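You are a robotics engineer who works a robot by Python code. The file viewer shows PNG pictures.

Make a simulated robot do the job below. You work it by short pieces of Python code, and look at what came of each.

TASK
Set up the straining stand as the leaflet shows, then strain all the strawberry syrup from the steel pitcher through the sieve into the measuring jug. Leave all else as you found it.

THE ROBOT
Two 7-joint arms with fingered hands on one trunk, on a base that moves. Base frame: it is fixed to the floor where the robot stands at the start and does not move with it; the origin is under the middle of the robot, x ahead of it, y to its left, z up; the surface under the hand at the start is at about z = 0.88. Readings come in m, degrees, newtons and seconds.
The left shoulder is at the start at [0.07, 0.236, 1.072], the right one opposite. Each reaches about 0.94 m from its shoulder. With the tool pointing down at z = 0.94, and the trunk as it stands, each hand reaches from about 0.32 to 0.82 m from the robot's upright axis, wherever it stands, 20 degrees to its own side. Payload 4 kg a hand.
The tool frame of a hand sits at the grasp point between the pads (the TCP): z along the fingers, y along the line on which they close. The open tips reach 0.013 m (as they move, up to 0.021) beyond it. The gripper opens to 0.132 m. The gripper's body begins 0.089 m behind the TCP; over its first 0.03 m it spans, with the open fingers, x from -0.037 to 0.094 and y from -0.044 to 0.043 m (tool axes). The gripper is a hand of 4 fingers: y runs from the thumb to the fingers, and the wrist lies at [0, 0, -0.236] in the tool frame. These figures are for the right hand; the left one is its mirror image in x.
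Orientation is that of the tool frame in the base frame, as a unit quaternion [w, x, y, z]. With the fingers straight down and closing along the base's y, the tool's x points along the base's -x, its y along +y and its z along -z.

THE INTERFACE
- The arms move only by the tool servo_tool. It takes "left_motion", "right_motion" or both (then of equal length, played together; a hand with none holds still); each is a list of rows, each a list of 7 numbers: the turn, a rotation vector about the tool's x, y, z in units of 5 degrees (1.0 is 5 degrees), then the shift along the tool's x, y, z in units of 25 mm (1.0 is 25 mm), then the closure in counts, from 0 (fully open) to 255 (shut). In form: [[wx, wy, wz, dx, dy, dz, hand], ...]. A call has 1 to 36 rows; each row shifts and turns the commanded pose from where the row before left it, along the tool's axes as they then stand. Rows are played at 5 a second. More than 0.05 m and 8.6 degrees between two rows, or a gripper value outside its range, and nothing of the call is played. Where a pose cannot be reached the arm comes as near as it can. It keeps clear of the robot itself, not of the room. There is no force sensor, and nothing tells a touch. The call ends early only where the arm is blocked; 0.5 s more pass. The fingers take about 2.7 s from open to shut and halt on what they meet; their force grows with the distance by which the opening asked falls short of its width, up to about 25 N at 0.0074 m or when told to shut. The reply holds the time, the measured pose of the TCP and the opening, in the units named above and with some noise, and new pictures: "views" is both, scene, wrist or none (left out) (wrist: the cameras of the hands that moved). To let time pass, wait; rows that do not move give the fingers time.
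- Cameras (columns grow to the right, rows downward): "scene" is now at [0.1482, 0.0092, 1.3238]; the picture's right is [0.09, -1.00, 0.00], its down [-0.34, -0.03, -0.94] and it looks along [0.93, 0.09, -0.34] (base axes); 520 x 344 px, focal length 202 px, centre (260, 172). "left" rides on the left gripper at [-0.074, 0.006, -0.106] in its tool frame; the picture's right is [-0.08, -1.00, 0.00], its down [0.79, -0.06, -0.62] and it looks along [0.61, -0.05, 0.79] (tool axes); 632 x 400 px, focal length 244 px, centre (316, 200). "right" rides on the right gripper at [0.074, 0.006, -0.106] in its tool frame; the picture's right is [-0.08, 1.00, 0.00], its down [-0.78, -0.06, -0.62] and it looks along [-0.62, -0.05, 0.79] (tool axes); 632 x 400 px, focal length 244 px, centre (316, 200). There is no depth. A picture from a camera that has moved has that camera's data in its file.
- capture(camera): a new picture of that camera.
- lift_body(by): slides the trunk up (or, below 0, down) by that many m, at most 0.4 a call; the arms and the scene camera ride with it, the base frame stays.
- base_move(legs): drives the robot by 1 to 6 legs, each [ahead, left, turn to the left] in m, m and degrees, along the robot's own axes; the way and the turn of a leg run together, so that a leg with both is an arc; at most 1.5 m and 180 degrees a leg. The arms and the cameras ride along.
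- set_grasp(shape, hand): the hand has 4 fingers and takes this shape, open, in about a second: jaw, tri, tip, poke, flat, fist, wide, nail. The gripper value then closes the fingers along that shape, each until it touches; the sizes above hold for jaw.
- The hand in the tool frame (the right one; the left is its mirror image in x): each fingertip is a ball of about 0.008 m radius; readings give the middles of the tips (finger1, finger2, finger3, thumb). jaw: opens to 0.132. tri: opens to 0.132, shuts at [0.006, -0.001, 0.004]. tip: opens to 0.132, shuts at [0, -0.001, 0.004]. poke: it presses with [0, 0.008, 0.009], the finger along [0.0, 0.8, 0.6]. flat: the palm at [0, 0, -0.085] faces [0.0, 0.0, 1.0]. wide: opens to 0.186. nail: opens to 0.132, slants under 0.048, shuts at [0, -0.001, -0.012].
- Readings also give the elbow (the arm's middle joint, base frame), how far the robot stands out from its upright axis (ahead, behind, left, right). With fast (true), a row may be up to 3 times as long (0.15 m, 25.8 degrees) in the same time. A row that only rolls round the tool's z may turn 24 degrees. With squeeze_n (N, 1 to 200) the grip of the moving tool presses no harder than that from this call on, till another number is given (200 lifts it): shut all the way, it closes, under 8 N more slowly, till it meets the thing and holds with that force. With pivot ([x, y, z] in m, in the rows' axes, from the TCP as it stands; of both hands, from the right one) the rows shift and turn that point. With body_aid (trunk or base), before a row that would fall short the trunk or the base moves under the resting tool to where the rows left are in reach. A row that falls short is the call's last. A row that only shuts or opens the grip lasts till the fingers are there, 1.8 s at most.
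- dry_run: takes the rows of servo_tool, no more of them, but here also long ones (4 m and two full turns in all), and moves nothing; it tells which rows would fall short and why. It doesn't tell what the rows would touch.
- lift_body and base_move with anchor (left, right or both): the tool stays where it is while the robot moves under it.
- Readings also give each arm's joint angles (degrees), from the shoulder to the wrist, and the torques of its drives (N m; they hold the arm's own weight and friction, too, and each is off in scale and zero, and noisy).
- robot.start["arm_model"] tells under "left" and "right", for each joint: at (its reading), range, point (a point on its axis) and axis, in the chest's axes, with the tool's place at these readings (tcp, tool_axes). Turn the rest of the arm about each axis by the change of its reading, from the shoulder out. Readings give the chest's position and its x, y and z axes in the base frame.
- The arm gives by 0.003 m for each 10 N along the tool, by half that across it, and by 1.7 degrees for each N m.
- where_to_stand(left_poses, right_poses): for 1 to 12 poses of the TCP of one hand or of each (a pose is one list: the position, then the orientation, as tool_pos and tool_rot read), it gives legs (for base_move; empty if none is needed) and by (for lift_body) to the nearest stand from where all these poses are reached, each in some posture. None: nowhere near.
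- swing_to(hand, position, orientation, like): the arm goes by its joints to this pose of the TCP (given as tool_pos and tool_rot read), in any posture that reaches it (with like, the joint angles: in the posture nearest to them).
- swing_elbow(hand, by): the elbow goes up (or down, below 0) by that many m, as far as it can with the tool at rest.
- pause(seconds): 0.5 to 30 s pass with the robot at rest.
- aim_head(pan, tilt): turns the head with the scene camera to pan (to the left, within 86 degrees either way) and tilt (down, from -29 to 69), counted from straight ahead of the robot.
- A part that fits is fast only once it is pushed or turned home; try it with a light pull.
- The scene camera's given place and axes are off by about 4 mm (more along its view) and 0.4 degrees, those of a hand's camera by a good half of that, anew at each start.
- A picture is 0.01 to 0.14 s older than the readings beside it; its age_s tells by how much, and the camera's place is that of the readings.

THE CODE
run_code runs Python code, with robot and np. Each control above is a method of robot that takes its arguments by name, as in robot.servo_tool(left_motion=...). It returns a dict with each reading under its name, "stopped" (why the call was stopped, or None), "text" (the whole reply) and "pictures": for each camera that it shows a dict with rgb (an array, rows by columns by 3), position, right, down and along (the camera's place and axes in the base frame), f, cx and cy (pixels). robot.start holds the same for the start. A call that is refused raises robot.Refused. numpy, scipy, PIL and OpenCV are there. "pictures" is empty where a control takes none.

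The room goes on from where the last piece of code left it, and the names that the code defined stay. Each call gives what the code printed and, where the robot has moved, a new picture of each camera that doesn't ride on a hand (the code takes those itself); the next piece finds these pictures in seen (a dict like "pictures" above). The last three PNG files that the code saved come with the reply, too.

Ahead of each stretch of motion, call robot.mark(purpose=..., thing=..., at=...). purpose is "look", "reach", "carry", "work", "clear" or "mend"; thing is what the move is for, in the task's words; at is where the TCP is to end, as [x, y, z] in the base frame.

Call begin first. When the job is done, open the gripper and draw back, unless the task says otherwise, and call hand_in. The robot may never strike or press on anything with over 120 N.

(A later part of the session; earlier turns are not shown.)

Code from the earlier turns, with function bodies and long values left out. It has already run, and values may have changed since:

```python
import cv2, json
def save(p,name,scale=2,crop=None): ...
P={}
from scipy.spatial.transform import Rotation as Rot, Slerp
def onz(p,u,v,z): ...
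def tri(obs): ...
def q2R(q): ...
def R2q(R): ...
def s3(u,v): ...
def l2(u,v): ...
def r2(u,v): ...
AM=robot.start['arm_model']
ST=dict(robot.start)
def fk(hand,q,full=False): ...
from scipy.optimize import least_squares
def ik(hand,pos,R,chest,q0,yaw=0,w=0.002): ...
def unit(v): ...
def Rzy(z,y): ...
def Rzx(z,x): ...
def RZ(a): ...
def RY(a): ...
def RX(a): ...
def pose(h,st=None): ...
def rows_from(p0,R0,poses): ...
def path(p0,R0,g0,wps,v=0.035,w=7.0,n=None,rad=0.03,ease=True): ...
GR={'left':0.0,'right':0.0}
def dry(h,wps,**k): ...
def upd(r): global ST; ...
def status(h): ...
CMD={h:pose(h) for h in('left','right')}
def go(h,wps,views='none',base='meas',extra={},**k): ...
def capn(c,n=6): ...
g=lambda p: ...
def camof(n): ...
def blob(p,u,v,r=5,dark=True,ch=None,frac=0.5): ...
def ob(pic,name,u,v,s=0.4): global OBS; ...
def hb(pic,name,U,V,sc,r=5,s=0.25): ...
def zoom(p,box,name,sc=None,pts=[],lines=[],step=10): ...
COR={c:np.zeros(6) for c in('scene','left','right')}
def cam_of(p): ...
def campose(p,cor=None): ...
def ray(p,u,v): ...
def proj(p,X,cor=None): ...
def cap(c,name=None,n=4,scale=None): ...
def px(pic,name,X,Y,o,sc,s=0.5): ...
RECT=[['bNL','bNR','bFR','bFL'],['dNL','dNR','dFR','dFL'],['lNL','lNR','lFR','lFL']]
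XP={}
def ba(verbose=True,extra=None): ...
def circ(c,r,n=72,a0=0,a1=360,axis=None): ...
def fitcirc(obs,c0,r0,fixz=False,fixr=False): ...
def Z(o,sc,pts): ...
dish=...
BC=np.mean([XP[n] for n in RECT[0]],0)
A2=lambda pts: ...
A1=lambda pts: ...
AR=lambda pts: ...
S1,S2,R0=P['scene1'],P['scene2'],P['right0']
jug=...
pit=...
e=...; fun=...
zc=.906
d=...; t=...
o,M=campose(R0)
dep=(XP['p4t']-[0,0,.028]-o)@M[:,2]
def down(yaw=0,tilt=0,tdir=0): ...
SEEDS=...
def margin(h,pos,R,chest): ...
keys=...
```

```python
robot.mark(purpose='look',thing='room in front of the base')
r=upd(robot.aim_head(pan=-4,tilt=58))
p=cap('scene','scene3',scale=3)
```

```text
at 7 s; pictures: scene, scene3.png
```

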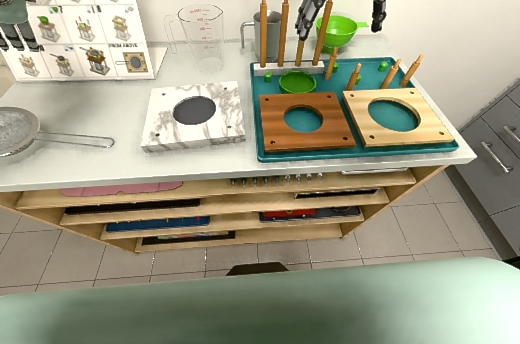

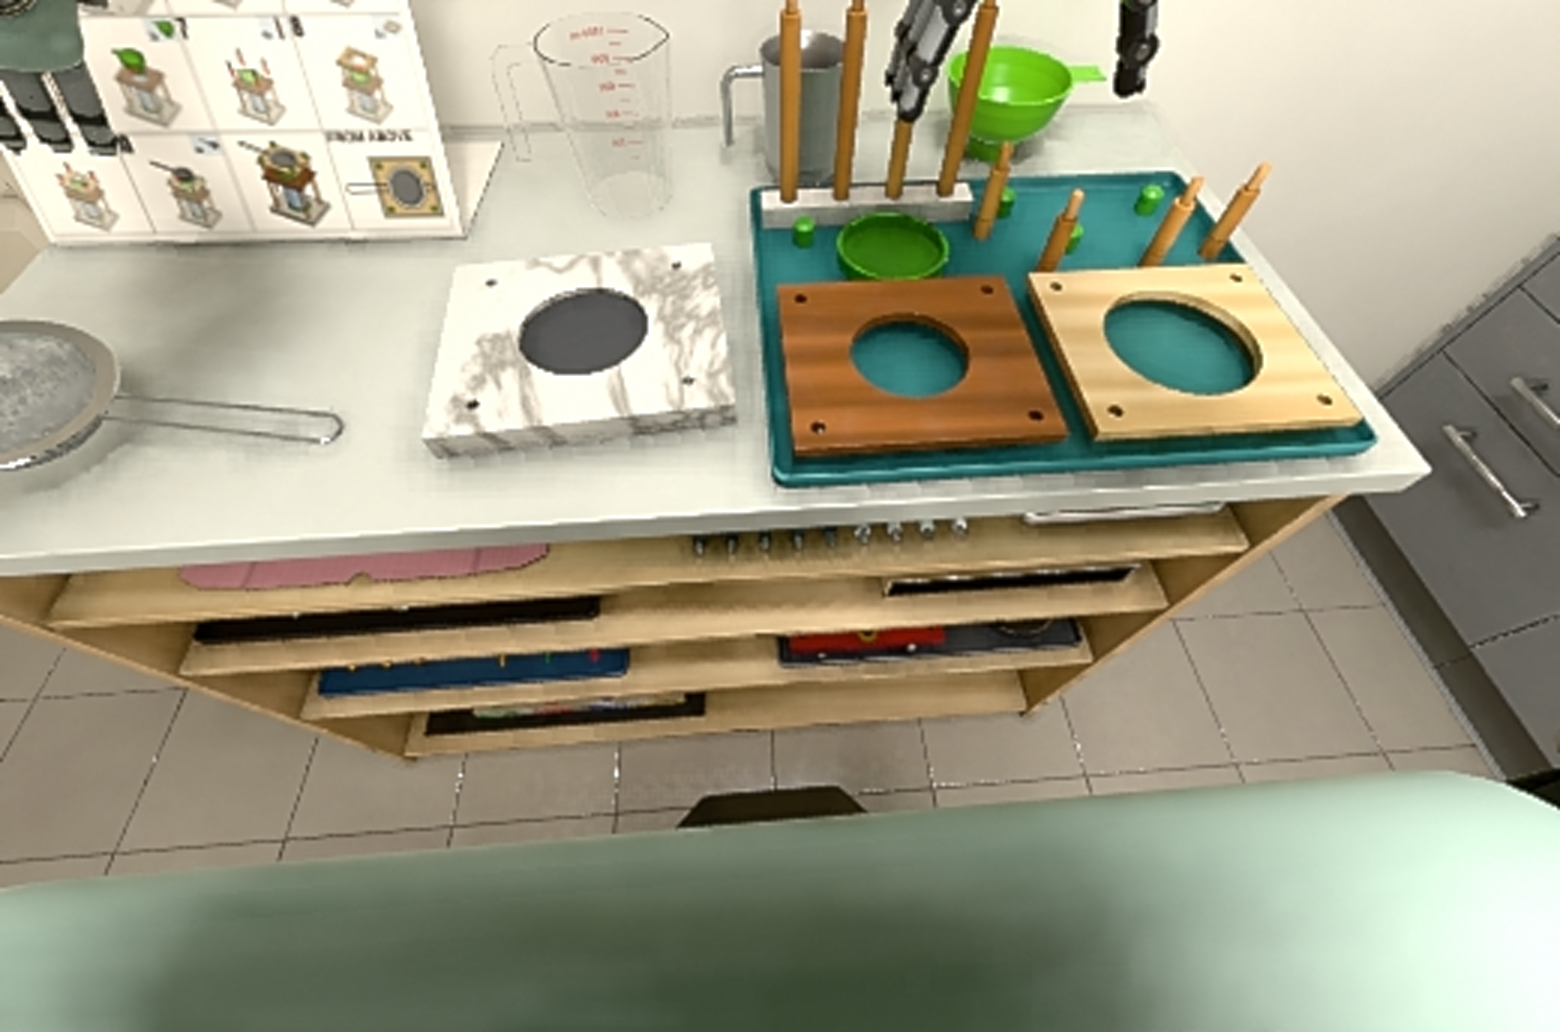

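```python
S3=P['scene3']
for z in(0,.1,.2,.3,.4): print(z,onz(S3,*s3(705,795)[1:],z),onz(S3,*s3(835,786)[1:],z))
print('cabinet foot',onz(S3,*s3(408,760)[1:],0),onz(S3,*s3(1029,715)[1:],0))
for z in(.1,.2,.3): print(z,onz(P['left0'],*l2(670,405)[1:],z),onz(P['left0'],*l2(613,362)[1:],z),onz(P['left0'],*l2(826,345)[1:],z))
# sample workspace: for fingers down, horizontal reach against height under the shoulder
rng=np.random.default_rng(0)
def reach_down(h,dz,ang,tilt=0):
    rg=np.array(AM[h]['range'],float); rg[:,0]+=4; rg[:,1]-=4; best=(0,None)
    sh=np.array([.0665,-.2358,0]); d=np.array([np.cos(np.radians(ang)),np.sin(np.radians(ang)),0])
    zt=down(0,tilt,ang)[:,2]
    for q0 in SEEDS[h][:3]:
        def f(q):
            p,R=fk(h,np.r_[q,0]); e=p-sh
            return np.r_[(R[:,2]-zt)*300,(e[2]-dz)*1000,(e[0]*d[1]-e[1]*d[0])*1000,(1.2-e@d)*3]
        s=least_squares(f,np.clip(q0[:6],rg[:6,0]+1,rg[:6,1]-1),bounds=(rg[:6,0],rg[:6,1]),max_nfev=150)
        if np.abs(s.fun[:5]).max()<1:
            r=1.2-s.fun[-1]/3
            if r>best[0]: best=(r,s.x)
    return best
for dz in(-.45,-.35,-.25,-.15,-.05,.05):
    print(dz,[ (a,round(reach_down('right',dz,a)[0],3)) for a in(-25,0,20,40)])
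```

```text
0 [0.293  0.1239 0.    ] [ 0.2905 -0.1266  0.    ]
0.1 [0.2799 0.1138 0.1   ] [ 0.2776 -0.1169  0.1   ]
0.2 [0.2667 0.1038 0.2   ] [ 0.2646 -0.1072  0.2   ]
0.3 [0.2535 0.0938 0.3   ] [ 0.2516 -0.0975  0.3   ]
0.4 [0.2403 0.0837 0.4   ] [ 0.2386 -0.0878  0.4   ]
cabinet foot [0.3992 0.7064 0.    ] [ 0.3946 -0.5397  0.    ]
0.1 [-0.3198  0.0811  0.1   ] [-0.1811  0.2569  0.1   ] [-0.0824 -0.3111  0.1   ]
0.2 [-0.2407  0.0977  0.2   ] [-0.1143  0.2579  0.2   ] [-0.0244 -0.2596  0.2   ]
0.3 [-0.1616  0.1143  0.3   ] [-0.0476  0.2589  0.3   ] [ 0.0336 -0.208   0.3   ]
-0.45 [(-25, np.float64(0.643)), (0, np.float64(0.64)), (20, np.float64(0.638)), (40, np.float64(0.589))]
-0.35 [(-25, np.float64(0.652)), (0, np.float64(0.653)), (20, np.float64(0.654)), (40, np.float64(0.6))]
-0.25 [(-25, np.float64(0.644)), (0, np.float64(0.649)), (20, np.float64(0.653)), (40, np.float64(0.601))]
-0.15 [(-25, 0), (0, np.float64(0.623)), (20, np.float64(0.634)), (40, np.float64(0.59))]
-0.05 [(-25, 0), (0, np.float64(0.556)), (20, np.float64(0.591)), (40, np.float64(0.572))]
0.05 [(-25, 0), (0, np.float64(0.396)), (20, np.float64(0.51)), (40, np.float64(0.562))]
at 7 s; pictures: none, as the robot has not moved
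```

```python
for n,(U,V) in dict(bNL=(472,404),bNR=(688,380),bFR=(676,265),bFL=(491,283),dNL=(818,427),dFL=(800,299),dFR=(987,290),dNR=(1035,415),lFL=(1056,287),lFR=(1236,278),lNL=(1115,411),lNR=(1325,400)).items(): hb('scene3',n,U,V,3,5)
ba(False);print(COR)
robot.mark(purpose='reach',thing='green dish')
r=upd(robot.lift_body(by=0.25,anchor='both'));print(r['text'])
r=upd(robot.base_move(legs=[[0.06,0.12,0]],anchor='both'));print(r['text'])
```

```text
scene3 bNL 156.99 134.54 3.19
scene3 bNR 228.66 126.48 3.15
scene3 bFR 224.95 88.32 2.37
scene3 bFL 163.18 93.84 2.35
scene3 dNL 272.11 141.92 3.58
scene3 dFL 266.41 99.15 2.99
scene3 dFR 328.57 96.21 2.92
scene3 dNR 344.77 138.0 3.36
scene3 lFL 351.67 95.15 2.4
scene3 lFR 411.61 92.33 2.58
scene3 lNL 371.5 136.52 3.54
scene3 lNR 441.29 132.92 3.22
{'scene': array([-0.0006, -0.0035, -0.0008,  0.0015,  0.0027,  0.0016]), 'left': array([ 0.0009, -0.0002, -0.0024,  0.0013,  0.0021, -0.    ]), 'right': array([ 0.0016, -0.0006,  0.0017,  0.0015,  0.004 , -0.0012])}
time: 11.7
left_tool_pos: [0.6682, 0.4822, 1.0998]
left_tool_rot: [-0.539, 0.675, -0.491, 0.112]
left_opening: 0.1318
left_shape: jaw
left_fingertips: [[-0.0233, 0.0742, 0.0052], [-0.0003, 0.0744, 0.0049], [0.0233, 0.0742, 0.0043], [0.0, -0.0766, 0.0033]]
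left_joint angles: [118.8, 43.1, -143.9, 104.3, -64.9, -54.0, -11.7]
left_joint torques: [18.95, -4.84, 7.1, -2.61, -0.39, -0.85, 0.15]
left_elbow: [0.3186, 0.4593, 1.4281]
right_tool_pos: [0.5593, -0.19, 1.0852]
right_tool_rot: [-0.002, 0.0, 1.0, -0.001]
right_opening: 0.1319
right_shape: jaw
right_fingertips: [[0.0229, 0.0734, 0.0053], [0.0002, 0.0737, 0.0046], [-0.0232, 0.0746, 0.0048], [0.0001, -0.0757, 0.0036]]
right_joint angles: [125.3, 26.8, -130.4, 98.0, -63.3, 27.7, 66.6]
right_joint torques: [21.51, -0.74, 7.98, -5.74, 0.03, 0.14, 0.03]
right_elbow: [0.3421, -0.3701, 1.4903]
trunk travel left (down, up): [-0.802, 0.138]
robot x, y, heading: [-0.0018, -0.0017, 0.1]
stands out: [0.727, 0.288, 0.545, 0.452]
chest position: [0.0048, 0.0013, 1.3208]
chest axes: [[1.0, 0.0, -0.0039], [0.0, 1.0, -0.0006], [0.0039, 0.0006, 1.0]]
head pan, tilt: [-4.0, 58.1]
time: 14.5
left_tool_pos: [0.6672, 0.4805, 1.0996]
left_tool_rot: [-0.54, 0.675, -0.491, 0.11]
left_opening: 0.1318
left_shape: jaw
left_fingertips: [[-0.0233, 0.0742, 0.0052], [-0.0003, 0.0744, 0.0049], [0.0233, 0.0742, 0.0043], [0.0, -0.0766, 0.0033]]
left_joint angles: [118.0, 27.7, -145.1, 112.5, -84.6, -47.7, 20.2]
left_joint torques: [19.32, -3.06, 5.55, -2.05, -1.17, -0.64, 0.13]
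left_elbow: [0.3978, 0.4537, 1.4463]
right_tool_pos: [0.5612, -0.1902, 1.0849]
right_tool_rot: [-0.001, -0.001, 1.0, 0.0]
right_opening: 0.1319
right_shape: jaw
right_fingertips: [[0.0229, 0.0734, 0.0053], [0.0002, 0.0737, 0.0046], [-0.0232, 0.0746, 0.0048], [0.0001, -0.0757, 0.0036]]
right_joint angles: [130.6, 38.8, -135.0, 107.3, -64.8, 24.1, 61.5]
right_joint torques: [19.4, -3.04, 8.26, -5.2, 0.02, 0.12, 0.08]
right_elbow: [0.3414, -0.3606, 1.491]
trunk travel left (down, up): [-0.802, 0.138]
robot x, y, heading: [0.0381, 0.0731, 0.0]
stands out: [0.689, 0.288, 0.46, 0.52]
chest position: [0.0423, 0.0743, 1.322]
chest axes: [[1.0, 0.0013, -0.0039], [-0.0013, 1.0, 0.0], [0.0039, 0.0, 1.0]]
head pan, tilt: [-4.0, 58.1]
cut short: leg 1
at 15 s; pictures: scene
```

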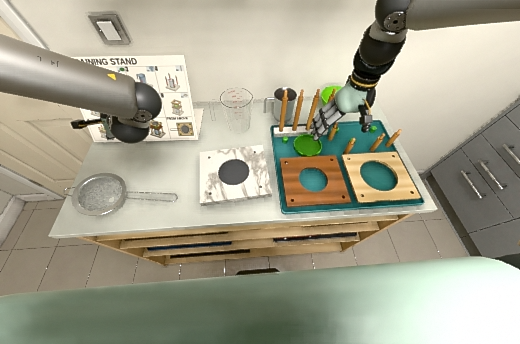

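```python
r=upd(robot.base_move(legs=[[0.022,0.047,0]]));print(r['text'])
r=upd(robot.aim_head(pan=-8,tilt=48))
def autoob(pic,names,r=5,s=.25,store=True):
    p=P[pic]
    for n in names:
        uv=proj(p,XP[n]); H,W=p['rgb'].shape[:2]
        if not(r<uv[0]<W-r and r<uv[1]<H-r): continue
        try: u,v,d=blob(p,*uv,r)
        except Exception as e: print(n,'fail');continue
        print(pic,n,'pred',uv.round(1),'res',(np.array([u,v])-uv).round(2),'d',round(d,1))
        if store: ob(pic,n,u,v,s)
HOLES=sum(RECT,[])
cap('scene','scene4');cap('right','right2',scale=2)
autoob('scene4',HOLES,4,store=False);autoob('right2',HOLES,9,store=False)
save(P['scene4'],'a.png',3)
```

```text
time: 16.1
left_tool_pos: [0.6892, 0.5318, 1.0972]
left_tool_rot: [-0.539, 0.676, -0.49, 0.11]
left_opening: 0.1318
left_shape: jaw
left_fingertips: [[-0.0233, 0.0742, 0.0052], [-0.0003, 0.0744, 0.0049], [0.0233, 0.0742, 0.0043], [0.0, -0.0766, 0.0033]]
left_joint angles: [118.0, 27.8, -145.1, 112.5, -84.6, -47.7, 20.2]
left_joint torques: [19.47, -4.19, 5.42, -1.76, -1.27, -0.84, 0.22]
left_elbow: [0.4171, 0.5051, 1.4472]
right_tool_pos: [0.584, -0.139, 1.0862]
right_tool_rot: [-0.002, -0.002, 1.0, -0.002]
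right_opening: 0.1319
right_shape: jaw
right_fingertips: [[0.0229, 0.0734, 0.0053], [0.0002, 0.0737, 0.0046], [-0.0232, 0.0746, 0.0048], [0.0001, -0.0757, 0.0036]]
right_joint angles: [130.6, 38.8, -135.0, 107.3, -64.9, 24.2, 61.6]
right_joint torques: [19.44, -2.09, 7.74, -5.15, -0.03, -0.02, 0.15]
right_elbow: [0.3623, -0.3133, 1.4932]
trunk travel left (down, up): [-0.802, 0.138]
robot x, y, heading: [0.0602, 0.1243, 0.3]
stands out: [0.69, 0.288, 0.464, 0.516]
chest position: [0.0656, 0.1254, 1.3219]
chest axes: [[1.0, 0.0035, -0.005], [-0.0035, 1.0, -0.0024], [0.005, 0.0024, 1.0]]
head pan, tilt: [-4.0, 58.0]
scene4 bNL pred [214.9 243. ] res [-0.13 -0.22] d 2.7
scene4 bNR pred [267.3 232. ] res [-0.08 -0.31] d 2.5
scene4 bFR pred [257.6 195.2] res [ 0.1  -0.11] d 1.7
scene4 bFL pred [211.9 203.5] res [ 0.06 -0.19] d 2.1
scene4 dNL pred [301.9 244.8] res [-0.11 -0.17] d 3.1
scene4 dNR pred [353.4 237.6] res [-0.03 -0.43] d 2.9
scene4 dFR pred [335.4 198.9] res [-0.21 -0.33] d 2.3
scene4 dFL pred [290.5 204.2] res [-0.12 -0.66] d 2.7
scene4 lNL pred [372.3 235. ] res [ 0.11 -0.35] d 2.7
scene4 lNR pred [420.5 228.4] res [-0.02 -0.14] d 2.7
scene4 lFR pred [394.3 191.9] res [-0.22 -0.38] d 2.2
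scene4 lFL pred [351.9 196.9] res [ 0.23 -0.22] d 2.0
right2 bFR pred [485.9 125.7] res [-4.54  4.33] d 17.5
right2 dFR pred [237.8  93.3] res [0.01 1.03] d 10.2
right2 dFL pred [396.8  81.3] res [0.44 0.79] d 10.4
right2 lFR pred [ 31.8 108.9] res [0.9  1.23] d 9.3
right2 lFL pred [179.9  97.7] res [0.24 1.09] d 9.8
at 17 s; pictures: scene, right2.png, a.png
```

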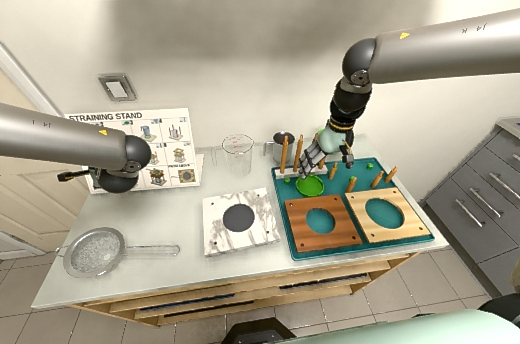

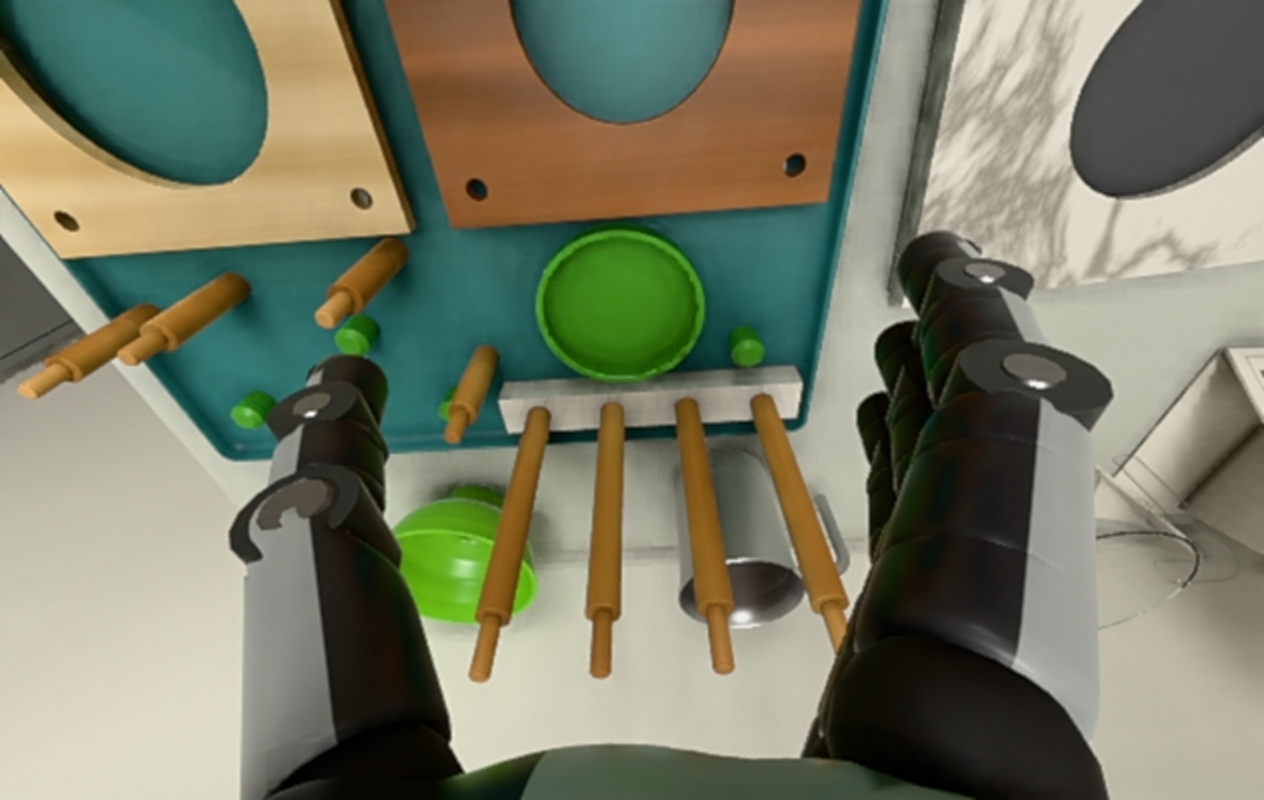

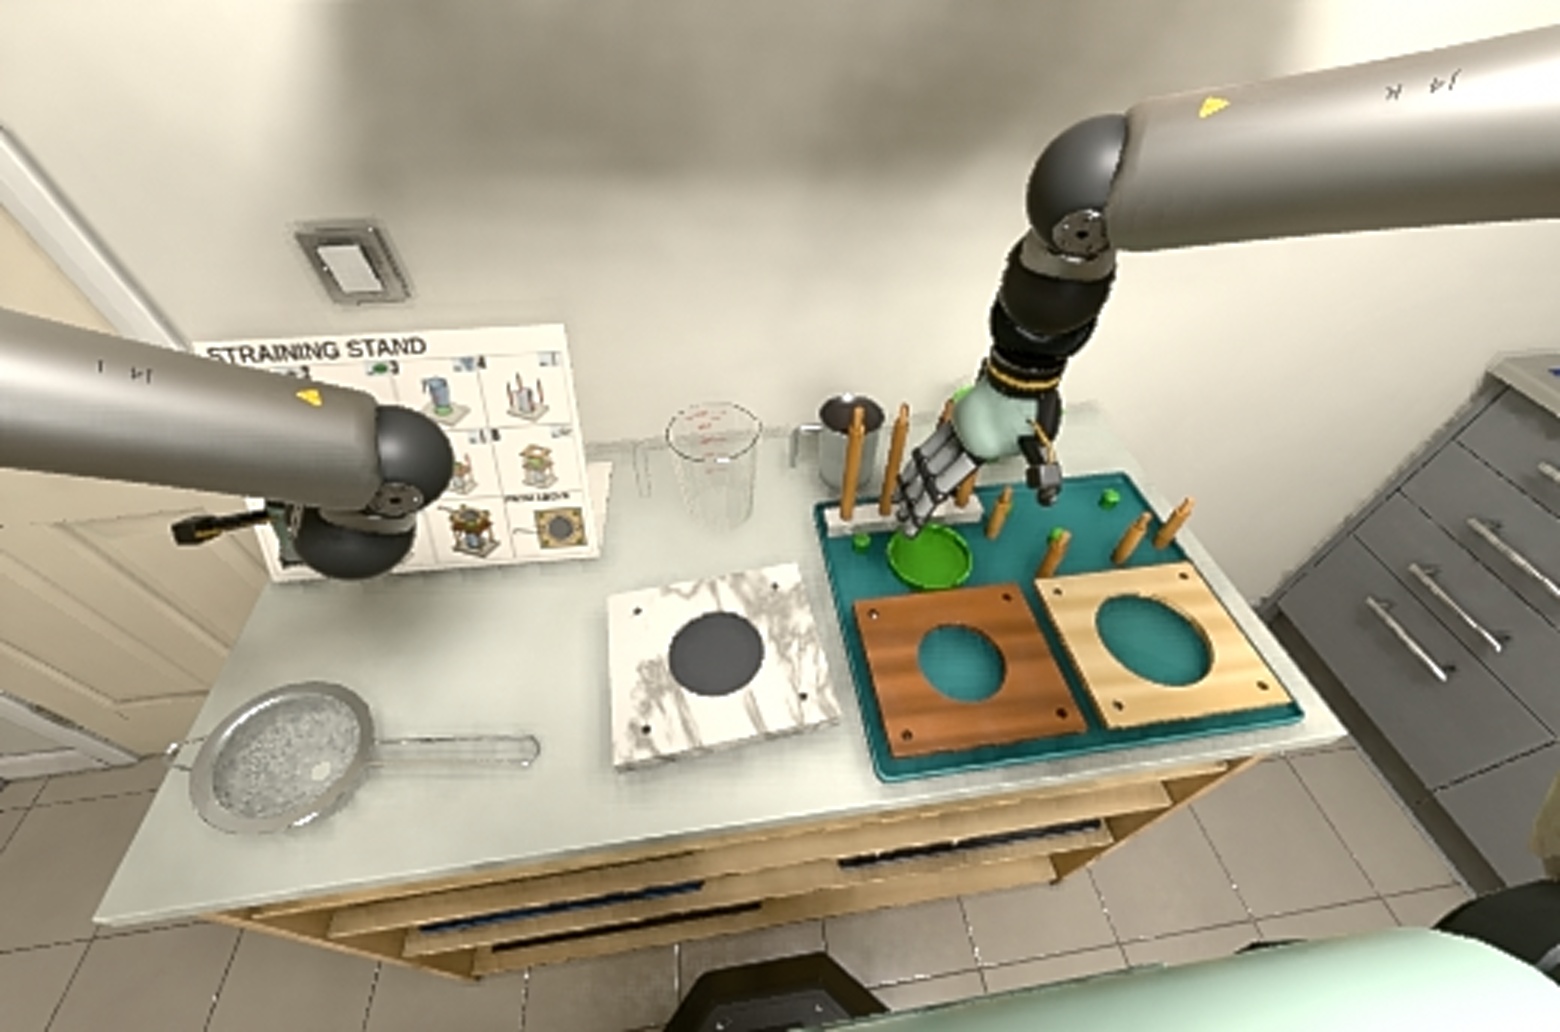

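```python
OFF={'left':[],'right':[]}
def addoff(h,p,st):
    tp,tR=pose(h,st); M=np.c_[p['right'],p['down'],p['along']]
    OFF[h].append((tR.T@(p['position']-tp),Rot.from_matrix(tR.T@M).as_matrix()))
addoff('left',P['left0'],robot.start);addoff('right',P['right0'],robot.start);addoff('right',P['right2'],ST)
addoff('left',cap('left',n=1),ST)
NOM={'left':np.array([-.074,.006,-.106]),'right':np.array([.074,.006,-.106])}
def camoff(h):
    t=(np.sum([o[0] for o in OFF[h]],0)+10*NOM[h])/(len(OFF[h])+10)
    return t,Rot.from_matrix(np.array([o[1] for o in OFF[h]])).mean().as_matrix()
def tcp_of(p):
    t,Rc=camoff(p['cam']); M=Rot.from_matrix(np.c_[p['right'],p['down'],p['along']]).as_matrix()
    R=M@Rc.T; return np.array(p['position'])-R@t,R
ACT={}
def act(h,name=None,n=1,scale=None,add=False):
    p=cap(h,name,n,scale)
    if add: addoff(h,p,ST)
    ACT[h]=tcp_of(p); return p
TIPLOG=[]
def go2(left=None,right=None,base='act',extra={},dryrun=False,check=True,quiet=False,**k):
    W={h:w for h,w in(('left',left),('right',right)) if w is not None}
    st={}
    for h in W:
        if base=='act': act(h); st[h]=ACT[h]
        else: st[h]=CMD[h]
    ps={h:path(*st[h],GR[h],W[h],**k) for h in W}
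    n=max(len(v) for v in ps.values())
    if len(W)==2:
        k2=dict(k);k2['n']=n
        ps={h:path(*st[h],GR[h],W[h],**k2) for h in W}
    rows={h+'_motion':rows_from(*st[h],ps[h]) for h in W}
    if dryrun or check:
        r=robot.dry_run(**rows); ok='every row is in reach' in r['text']
        if dryrun or not ok: print('DRY',n,'rows:',r['text'])
        if dryrun: return ok
        if not ok: raise RuntimeError('not in reach')
    r=upd(robot.servo_tool(**rows,views='none',**extra))
    known=('time','left_','right_','trunk travel','robot x','stands out','chest','head pan','left joints allow','right joints allow')
    for l in r['text'].split('\n'):
        if not l.startswith(known): print('  >>',l)
    for h in W:
        GR[h]=ps[h][-1][2]; CMD[h]=ps[h][-1][:2]; act(h,add=True); pm,Rm=ACT[h]
        TIPLOG.append((h,ST[h+'_shape'],GR[h],ST[h+'_opening'],np.array(ST[h+'_fingertips'])))
        if not quiet:
            print('%s %d rows t=%.1f'%(h,n,ST['time']),'at',pm,'err',((pm-CMD[h][0])*1000).round(1),'mm',np.degrees(Rot.from_matrix(Rm@CMD[h][1].T).as_rotvec()).round(2),'open',ST[h+'_opening'])
            print('   q',ST[h+'_joint angles'],'tq',ST[h+'_joint torques'],'elbow',ST[h+'_elbow'])
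    return r
def tips(h): 
    print(h,ST[h+'_shape'],'open',ST[h+'_opening'],ST[h+'_fingertips'])
def mark(purpose,thing,at=None):
    if at is None: robot.mark(purpose=purpose,thing=thing)
    else: robot.mark(purpose=purpose,thing=thing,at=[round(float(x),4) for x in at])
print(camoff('right'),camoff('left'))
Rd=down(11)
pd=np.array([dish[0],dish[1],.905])
mark('reach','green dish',pd)
go2(right=[(pd+[-.02,0,.11],Rd,10),(pd+[0,0,.05],Rd,14)])
tips('right')
p=act('right','right3',n=4)
zoom(p,(120,0,560,330),'a.png',lines=[proj(p,circ(dish[:3],dish[3]))]);
```

```text
(array([ 0.074 ,  0.0058, -0.106 ]), array([[-0.0777, -0.7843, -0.6155],
       [ 0.997 , -0.0612, -0.0479],
       [-0.0001, -0.6173,  0.7867]])) (array([-0.0739,  0.0062, -0.1061]), array([[-0.078 ,  0.7854,  0.614 ],
       [-0.997 , -0.0616, -0.0478],
       [ 0.0002, -0.6159,  0.7879]]))
right 6 rows t=19.4 at [ 0.6589 -0.154   0.9563] err [-1.6  1.8  1.3] mm [-0.03  0.01  0.07] open 0.1267
   q [104.8, 34.2, -126.4, 83.5, -63.3, 15.0, 38.1] tq [23.34, -0.8, 8.39, -3.4, 0.05, -0.02, 0.11] elbow [0.4267, -0.2875, 1.3831]
right jaw open 0.1267 [[0.0227, 0.0705, 0.0059], [0.0002, 0.0714, 0.0063], [-0.0224, 0.0712, 0.0059], [-0.0001, -0.0723, 0.0046]]
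a.png origin 120 0 scale 3
at 19 s; pictures: scene, a.png
```

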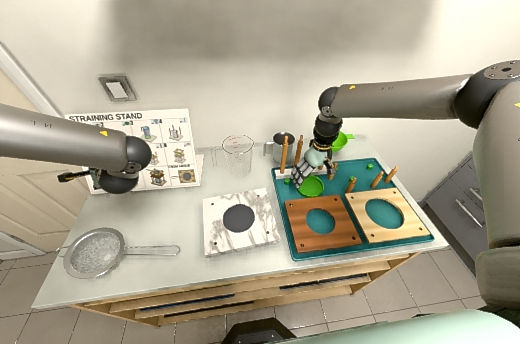

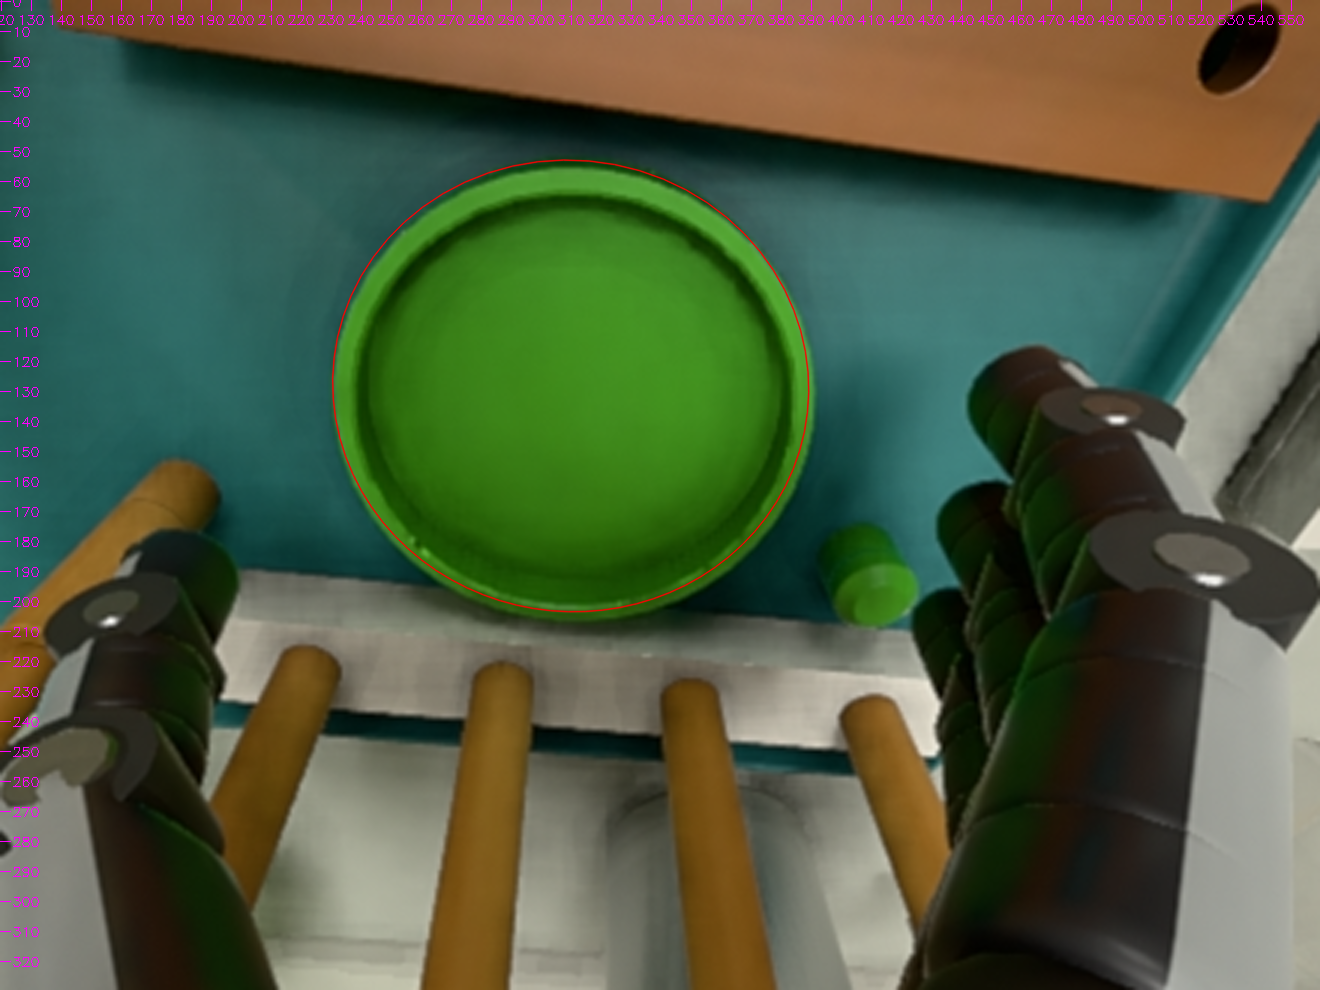

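```python
from scipy.ndimage import map_coordinates, gaussian_filter
def chan(p,ch=None,sg=.5):
    im=p['rgb'].astype(np.float32); gI=im.mean(2) if ch is None else im@np.array(ch,np.float32)
    return gaussian_filter(gI,sg)
def edge_pts(p,curve,ch=None,sign=0,w=4,thr=3):
    """curve: Nx2 px; looks along the normal (left of travel direction) for the strongest step"""
    gI=chan(p,ch); T=np.gradient(curve,axis=0);T/=np.linalg.norm(T,axis=1)[:,None];N=np.c_[T[:,1],-T[:,0]]
    s=np.arange(-w,w+.01,.1);out=[];H,W=gI.shape
    for c,n_ in zip(curve,N):
        q=c+s[:,None]*n_
        if q[:,0].min()<1 or q[:,1].min()<1 or q[:,0].max()>W-2 or q[:,1].max()>H-2: continue
        x0,y0=np.maximum(q.min(0).astype(int)-4,0);x1,y1=q.max(0).astype(int)+6
        pr=map_coordinates(gI[y0:y1,x0:x1],[q[:,1]-y0,q[:,0]-x0],order=3,mode='nearest'); d=np.gradient(pr,s)
        d=np.abs(d) if sign==0 else d*sign
        i=d.argmax()
        if d[i]>thr and 0<i<len(s)-1: out.append(q[i])
    return out
def refcirc(views,c,r,fixz=False,fixr=False,w=4,it=2):
    """views: (pic, [(a0,a1),..], ch, sign); sign +1: brighter outside"""
    x=np.r_[c,r]
    for i in range(it):
        obs=[]
        for p,arcs,ch,sign in views:
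            pts=[]
            for a0,a1 in arcs: pts+=edge_pts(p,proj(p,circ(x[:3],x[3],max(3,int((a1-a0)/5)),a0,a1))[::-1],ch,sign,w if i==0 else min(w,2))
            obs.append((p,pts))
        x,e=fitcirc(obs,x[:3],x[3],fixz,fixr)
    return x,e,obs
GRN=[0,1,-1]
p=P['right3']; 
u,v,d=blob(p,533,16,22);print(u,v,d,proj(p,XP['dFL']),proj(p,XP['dcFL']),Z((120,0),3,[(1270,201)]))
for views in([(P['right0'],[(-120,120)],GRN,-1)],[(P['right2'],[(-120,120)],GRN,-1)],[(p,[(-120,120)],GRN,-1)]):
    for z in(.900,.903): print(z,refcirc(views,[dish[0],dish[1],z],.055,fixz=True)[:2])
x,e,obs=refcirc([(P['right0'],[(-120,120)],GRN,-1),(p,[(-120,120)],GRN,-1)],dish[:3],.055);print(x,e)
print(refcirc([(P['left0'],[(80,290)],None,1)],BC,.0564,fixz=True,w=3)[:2])
zoom(p,(200,30,440,230),'a.png',pts=obs[1][1]);
```

```text
532.6402051238418 15.497218058066633 26.22988609617619 [532.6766  14.0075] [543.6625  64.2251] [array([543.    ,  66.6667])]
0.9 (array([ 0.6615, -0.1552,  0.9   ,  0.0553]), np.float64(0.14563319057421478))
0.903 (array([ 0.6597, -0.1555,  0.903 ,  0.0548]), np.float64(0.15081888670807894))
0.9 (array([ 0.6627, -0.1552,  0.9   ,  0.0555]), np.float64(0.12275452163337398))
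0.903 (array([ 0.6611, -0.155 ,  0.903 ,  0.0549]), np.float64(0.1317265571536861))
0.9 (array([ 0.6626, -0.1548,  0.9   ,  0.0559]), np.float64(0.11911507911448464))
0.903 (array([ 0.6612, -0.1549,  0.903 ,  0.0548]), np.float64(0.12250490026932469))
[ 0.6612 -0.155   0.9026  0.0549] 0.42114816288803636
(array([0.5507, 0.1348, 0.9087, 0.0558]), np.float64(0.11670860771979394))
a.png origin 200 30 scale 5
at 19 s; pictures: a.png
```

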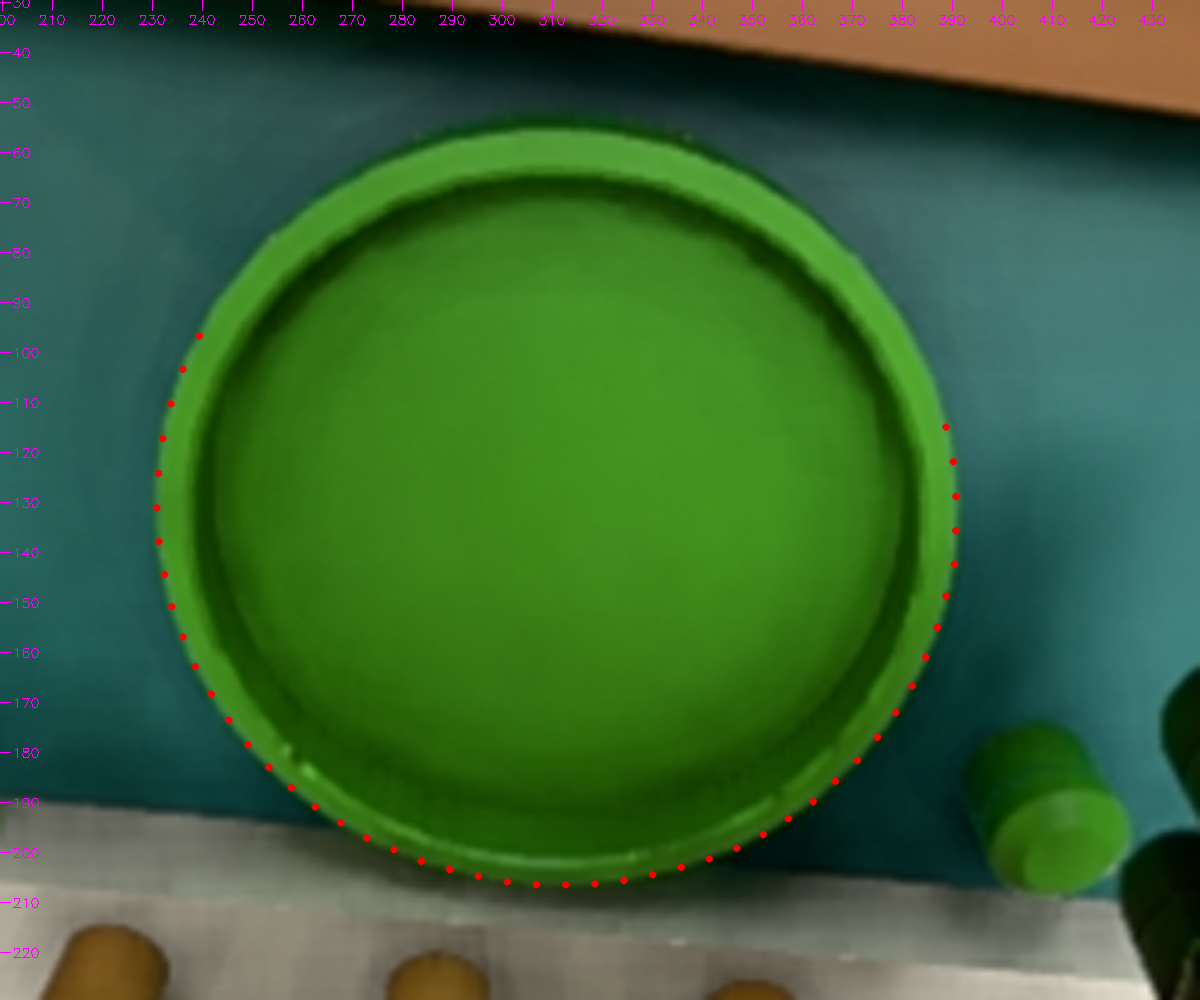

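```python
def build(p,R,g,segs):
    ps=[]
    for s in segs:
        if isinstance(s,(int,float)): new=[(p,R,float(s))]
        else:
            wps,k=(s if isinstance(s,tuple) else (s,{}))
            wps=[(w[0],w[1] if len(w)>1 and w[1] is not None else None,w[2] if len(w)>2 else None) for w in wps]
            ww=[];Rl_,gl=R,g
            for w in wps:
                Rl_=Rl_ if w[1] is None else w[1]; gl=gl if w[2] is None else w[2]; ww.append((np.array(w[0],float),Rl_,gl))
            new=path(p,R,g,ww,**k)
        ps+=new; p,R,g=ps[-1]
    return ps
def mv(left=None,right=None,base='act',dryrun=False,check=True,quiet=False,**extra):
    W={h:w for h,w in(('left',left),('right',right)) if w is not None}
    st={}
    for h in W:
        if base=='act': act(h); st[h]=ACT[h]
        else: st[h]=CMD[h]
    ps={h:build(*st[h],GR[h],W[h]) for h in W}
    n=max(len(v) for v in ps.values())
    for h in W: ps[h]=ps[h]+[ps[h][-1]]*(n-len(ps[h]))
    rows={h+'_motion':rows_from(*st[h],ps[h]) for h in W}
    if dryrun or check:
        r=robot.dry_run(**rows); ok='every row is in reach' in r['text']
        if dryrun or not ok: print('DRY',n,'rows:',r['text'])
        if dryrun: return ok
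        if not ok: raise RuntimeError('not in reach')
    r=upd(robot.servo_tool(**rows,views='none',**extra))
    known=('time','left_','right_','trunk travel','robot x','stands out','chest','head pan','left joints allow','right joints allow')
    for l in r['text'].split('\n'):
        if not l.startswith(known): print('  >>',l)
    for h in W:
        GR[h]=ps[h][-1][2]; CMD[h]=ps[h][-1][:2]; act(h,add=True); pm,Rm=ACT[h]
        TIPLOG.append((h,ST[h+'_shape'],GR[h],ST[h+'_opening'],np.array(ST[h+'_fingertips'])))
        if not quiet:
            print('%s %d rows t=%.1f'%(h,n,ST['time']),'at',pm,'err',((pm-CMD[h][0])*1000).round(1),'mm',np.degrees(Rot.from_matrix(Rm@CMD[h][1].T).as_rotvec()).round(2),'open',ST[h+'_opening'])
            print('   q',ST[h+'_joint angles'],'tq',ST[h+'_joint torques'],'elbow',ST[h+'_elbow'])
    if r.get('stopped'): raise RuntimeError('stopped: '+str(r['stopped']))
    return r
V=lambda *a:np.array(a,float)
dish=V(.6612,-.155,.9025,.055)
pd=V(.6612,-.155,.909)
mark('reach','green dish',pd)
mv(right=[([(pd,Rd)],dict(v=.02)),255],squeeze_n=12)
tips('right')
p=act('right','right4',n=4)
zoom(p,(100,0,560,400),'a.png',lines=[proj(p,circ(dish[:3],dish[3]))]);
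```

```text
right 5 rows t=22.2 at [ 0.6625 -0.1562  0.9086] err [ 1.3 -1.2 -0.4] mm [-0.06  0.05  0.09] open 0.0999
   q [98.2, 33.7, -124.0, 79.4, -62.0, 11.6, 35.7] tq [23.74, -0.73, 7.69, -3.05, 0.0, 0.01, 0.08] elbow [0.4293, -0.2858, 1.3449]
right jaw open 0.0999 [[0.0231, 0.0527, 0.005], [0.0, 0.0597, 0.0054], [-0.0234, 0.0516, 0.0048], [-0.0007, -0.0659, 0.0029]]
a.png origin 100 0 scale 2
at 22 s; pictures: scene, a.png
```

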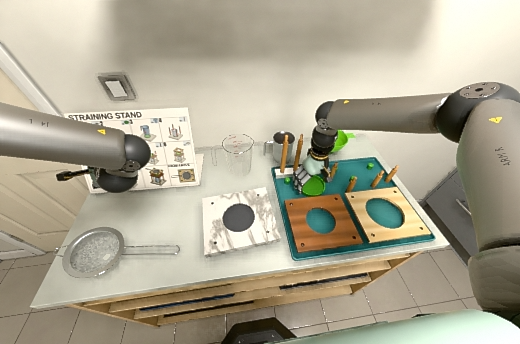

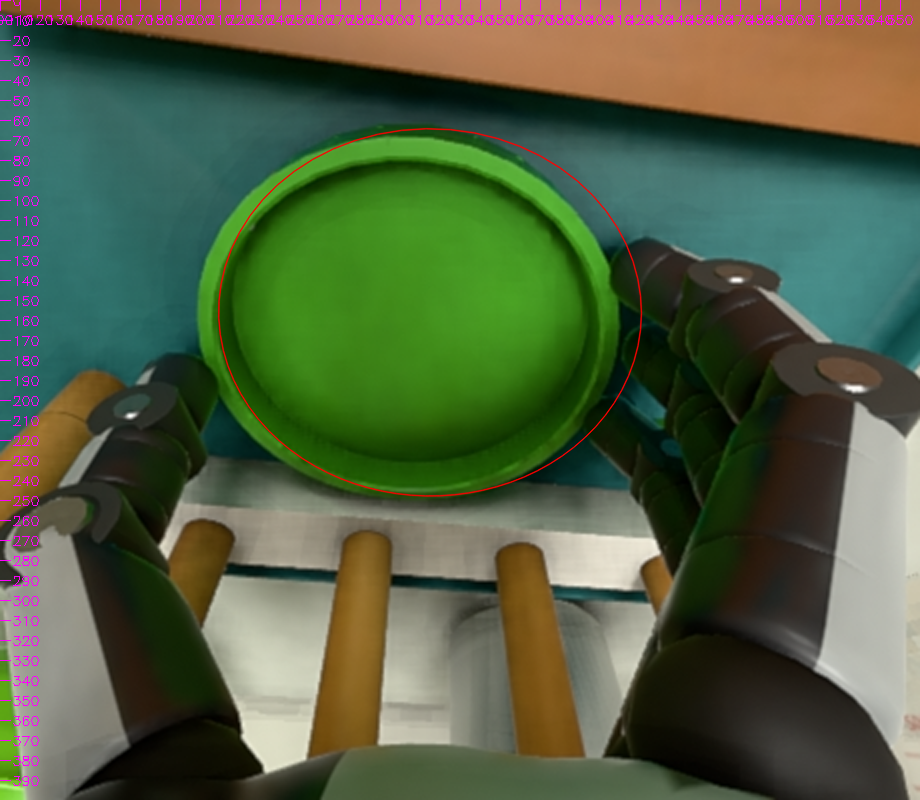

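```python
CMD['right']=ACT['right']
p0,R0_=CMD['right']
mark('carry','green dish',BC+[0,0,.01])
mv(right=[([(p0+[-.003,.004,.04],)],dict(v=.02))],base='cmd')
tips('right')
p=act('right','right5',n=4)
print(cv2.phaseCorrelate(g(P['right4'])[75:230,210:400],g(p)[75:230,210:400]))
zoom(p,(100,0,560,400),'a.png');
```

```text
right 4 rows t=23.5 at [ 0.6597 -0.1502  0.9503] err [0.1 2.  1.7] mm [ 0.09 -0.04 -0.05] open 0.071
   q [102.3, 34.9, -122.1, 82.6, -66.2, 12.9, 36.7] tq [22.67, -1.2, 8.28, -3.5, 0.08, 0.15, 0.03] elbow [0.4258, -0.2883, 1.3668]
right jaw open 0.071 [[0.0225, 0.0379, 0.0068], [0.0001, 0.0464, 0.0053], [-0.0227, 0.0373, 0.0059], [-0.0001, -0.047, 0.0036]]
((-2.6565441642768235, 4.740173738732324), -0.02996767113606135)
a.png origin 100 0 scale 2
at 25 s; pictures: scene, a.png
```

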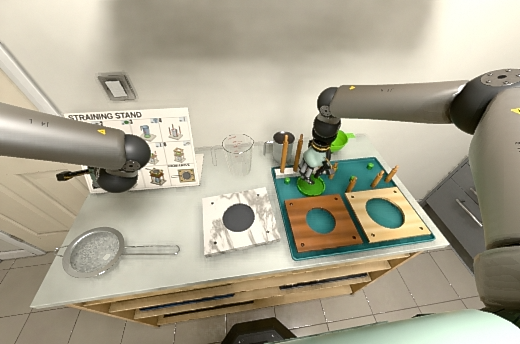

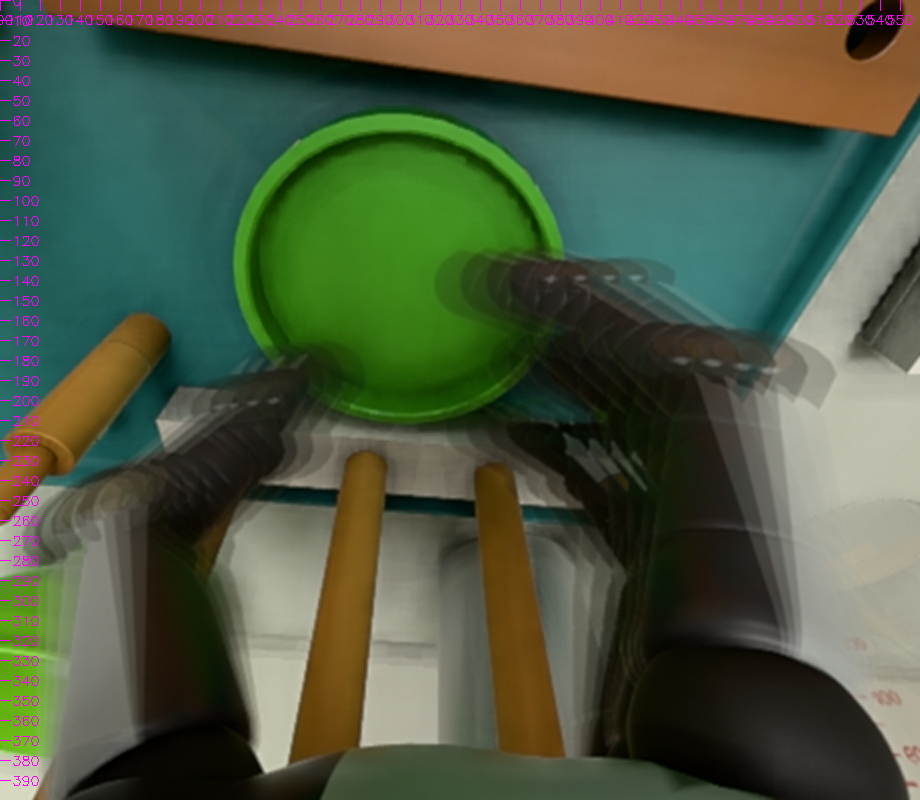

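```python
p=act('right','right5',n=1)
x,e,obs=refcirc([(p,[(-60,60),(70,120),(-120,-70)],GRN,-1)],[.6625,-.161,.9026],.055,fixz=True,w=6);print(x,e)
dish=x
def sph(p,X,r):
    o,M=campose(p); d=unit(X-o); return proj(p,circ(X,r,40,axis=d))
def tiplines(p):
    h=p['cam'];tp,tR=tcp_of(p); return [sph(p,tp+tR@np.array(t),.008) for t in p['st'][h+'_fingertips']]
zoom(P['right4'],(140,90,480,290),'a.png',lines=tiplines(P['right4']))
zoom(P['right3'],(140,90,500,290),'b.png',lines=tiplines(P['right3']))
zoom(p,(160,30,440,290),'c.png',lines=[proj(p,circ(x[:3],x[3]))]);
```

```text
[ 0.6629 -0.1585  0.9026  0.0553] 0.33279148950416704
a.png origin 140 90 scale 4
b.png origin 140 90 scale 4
c.png origin 160 30 scale 4
at 26 s; pictures: a.png, b.png, c.png
```

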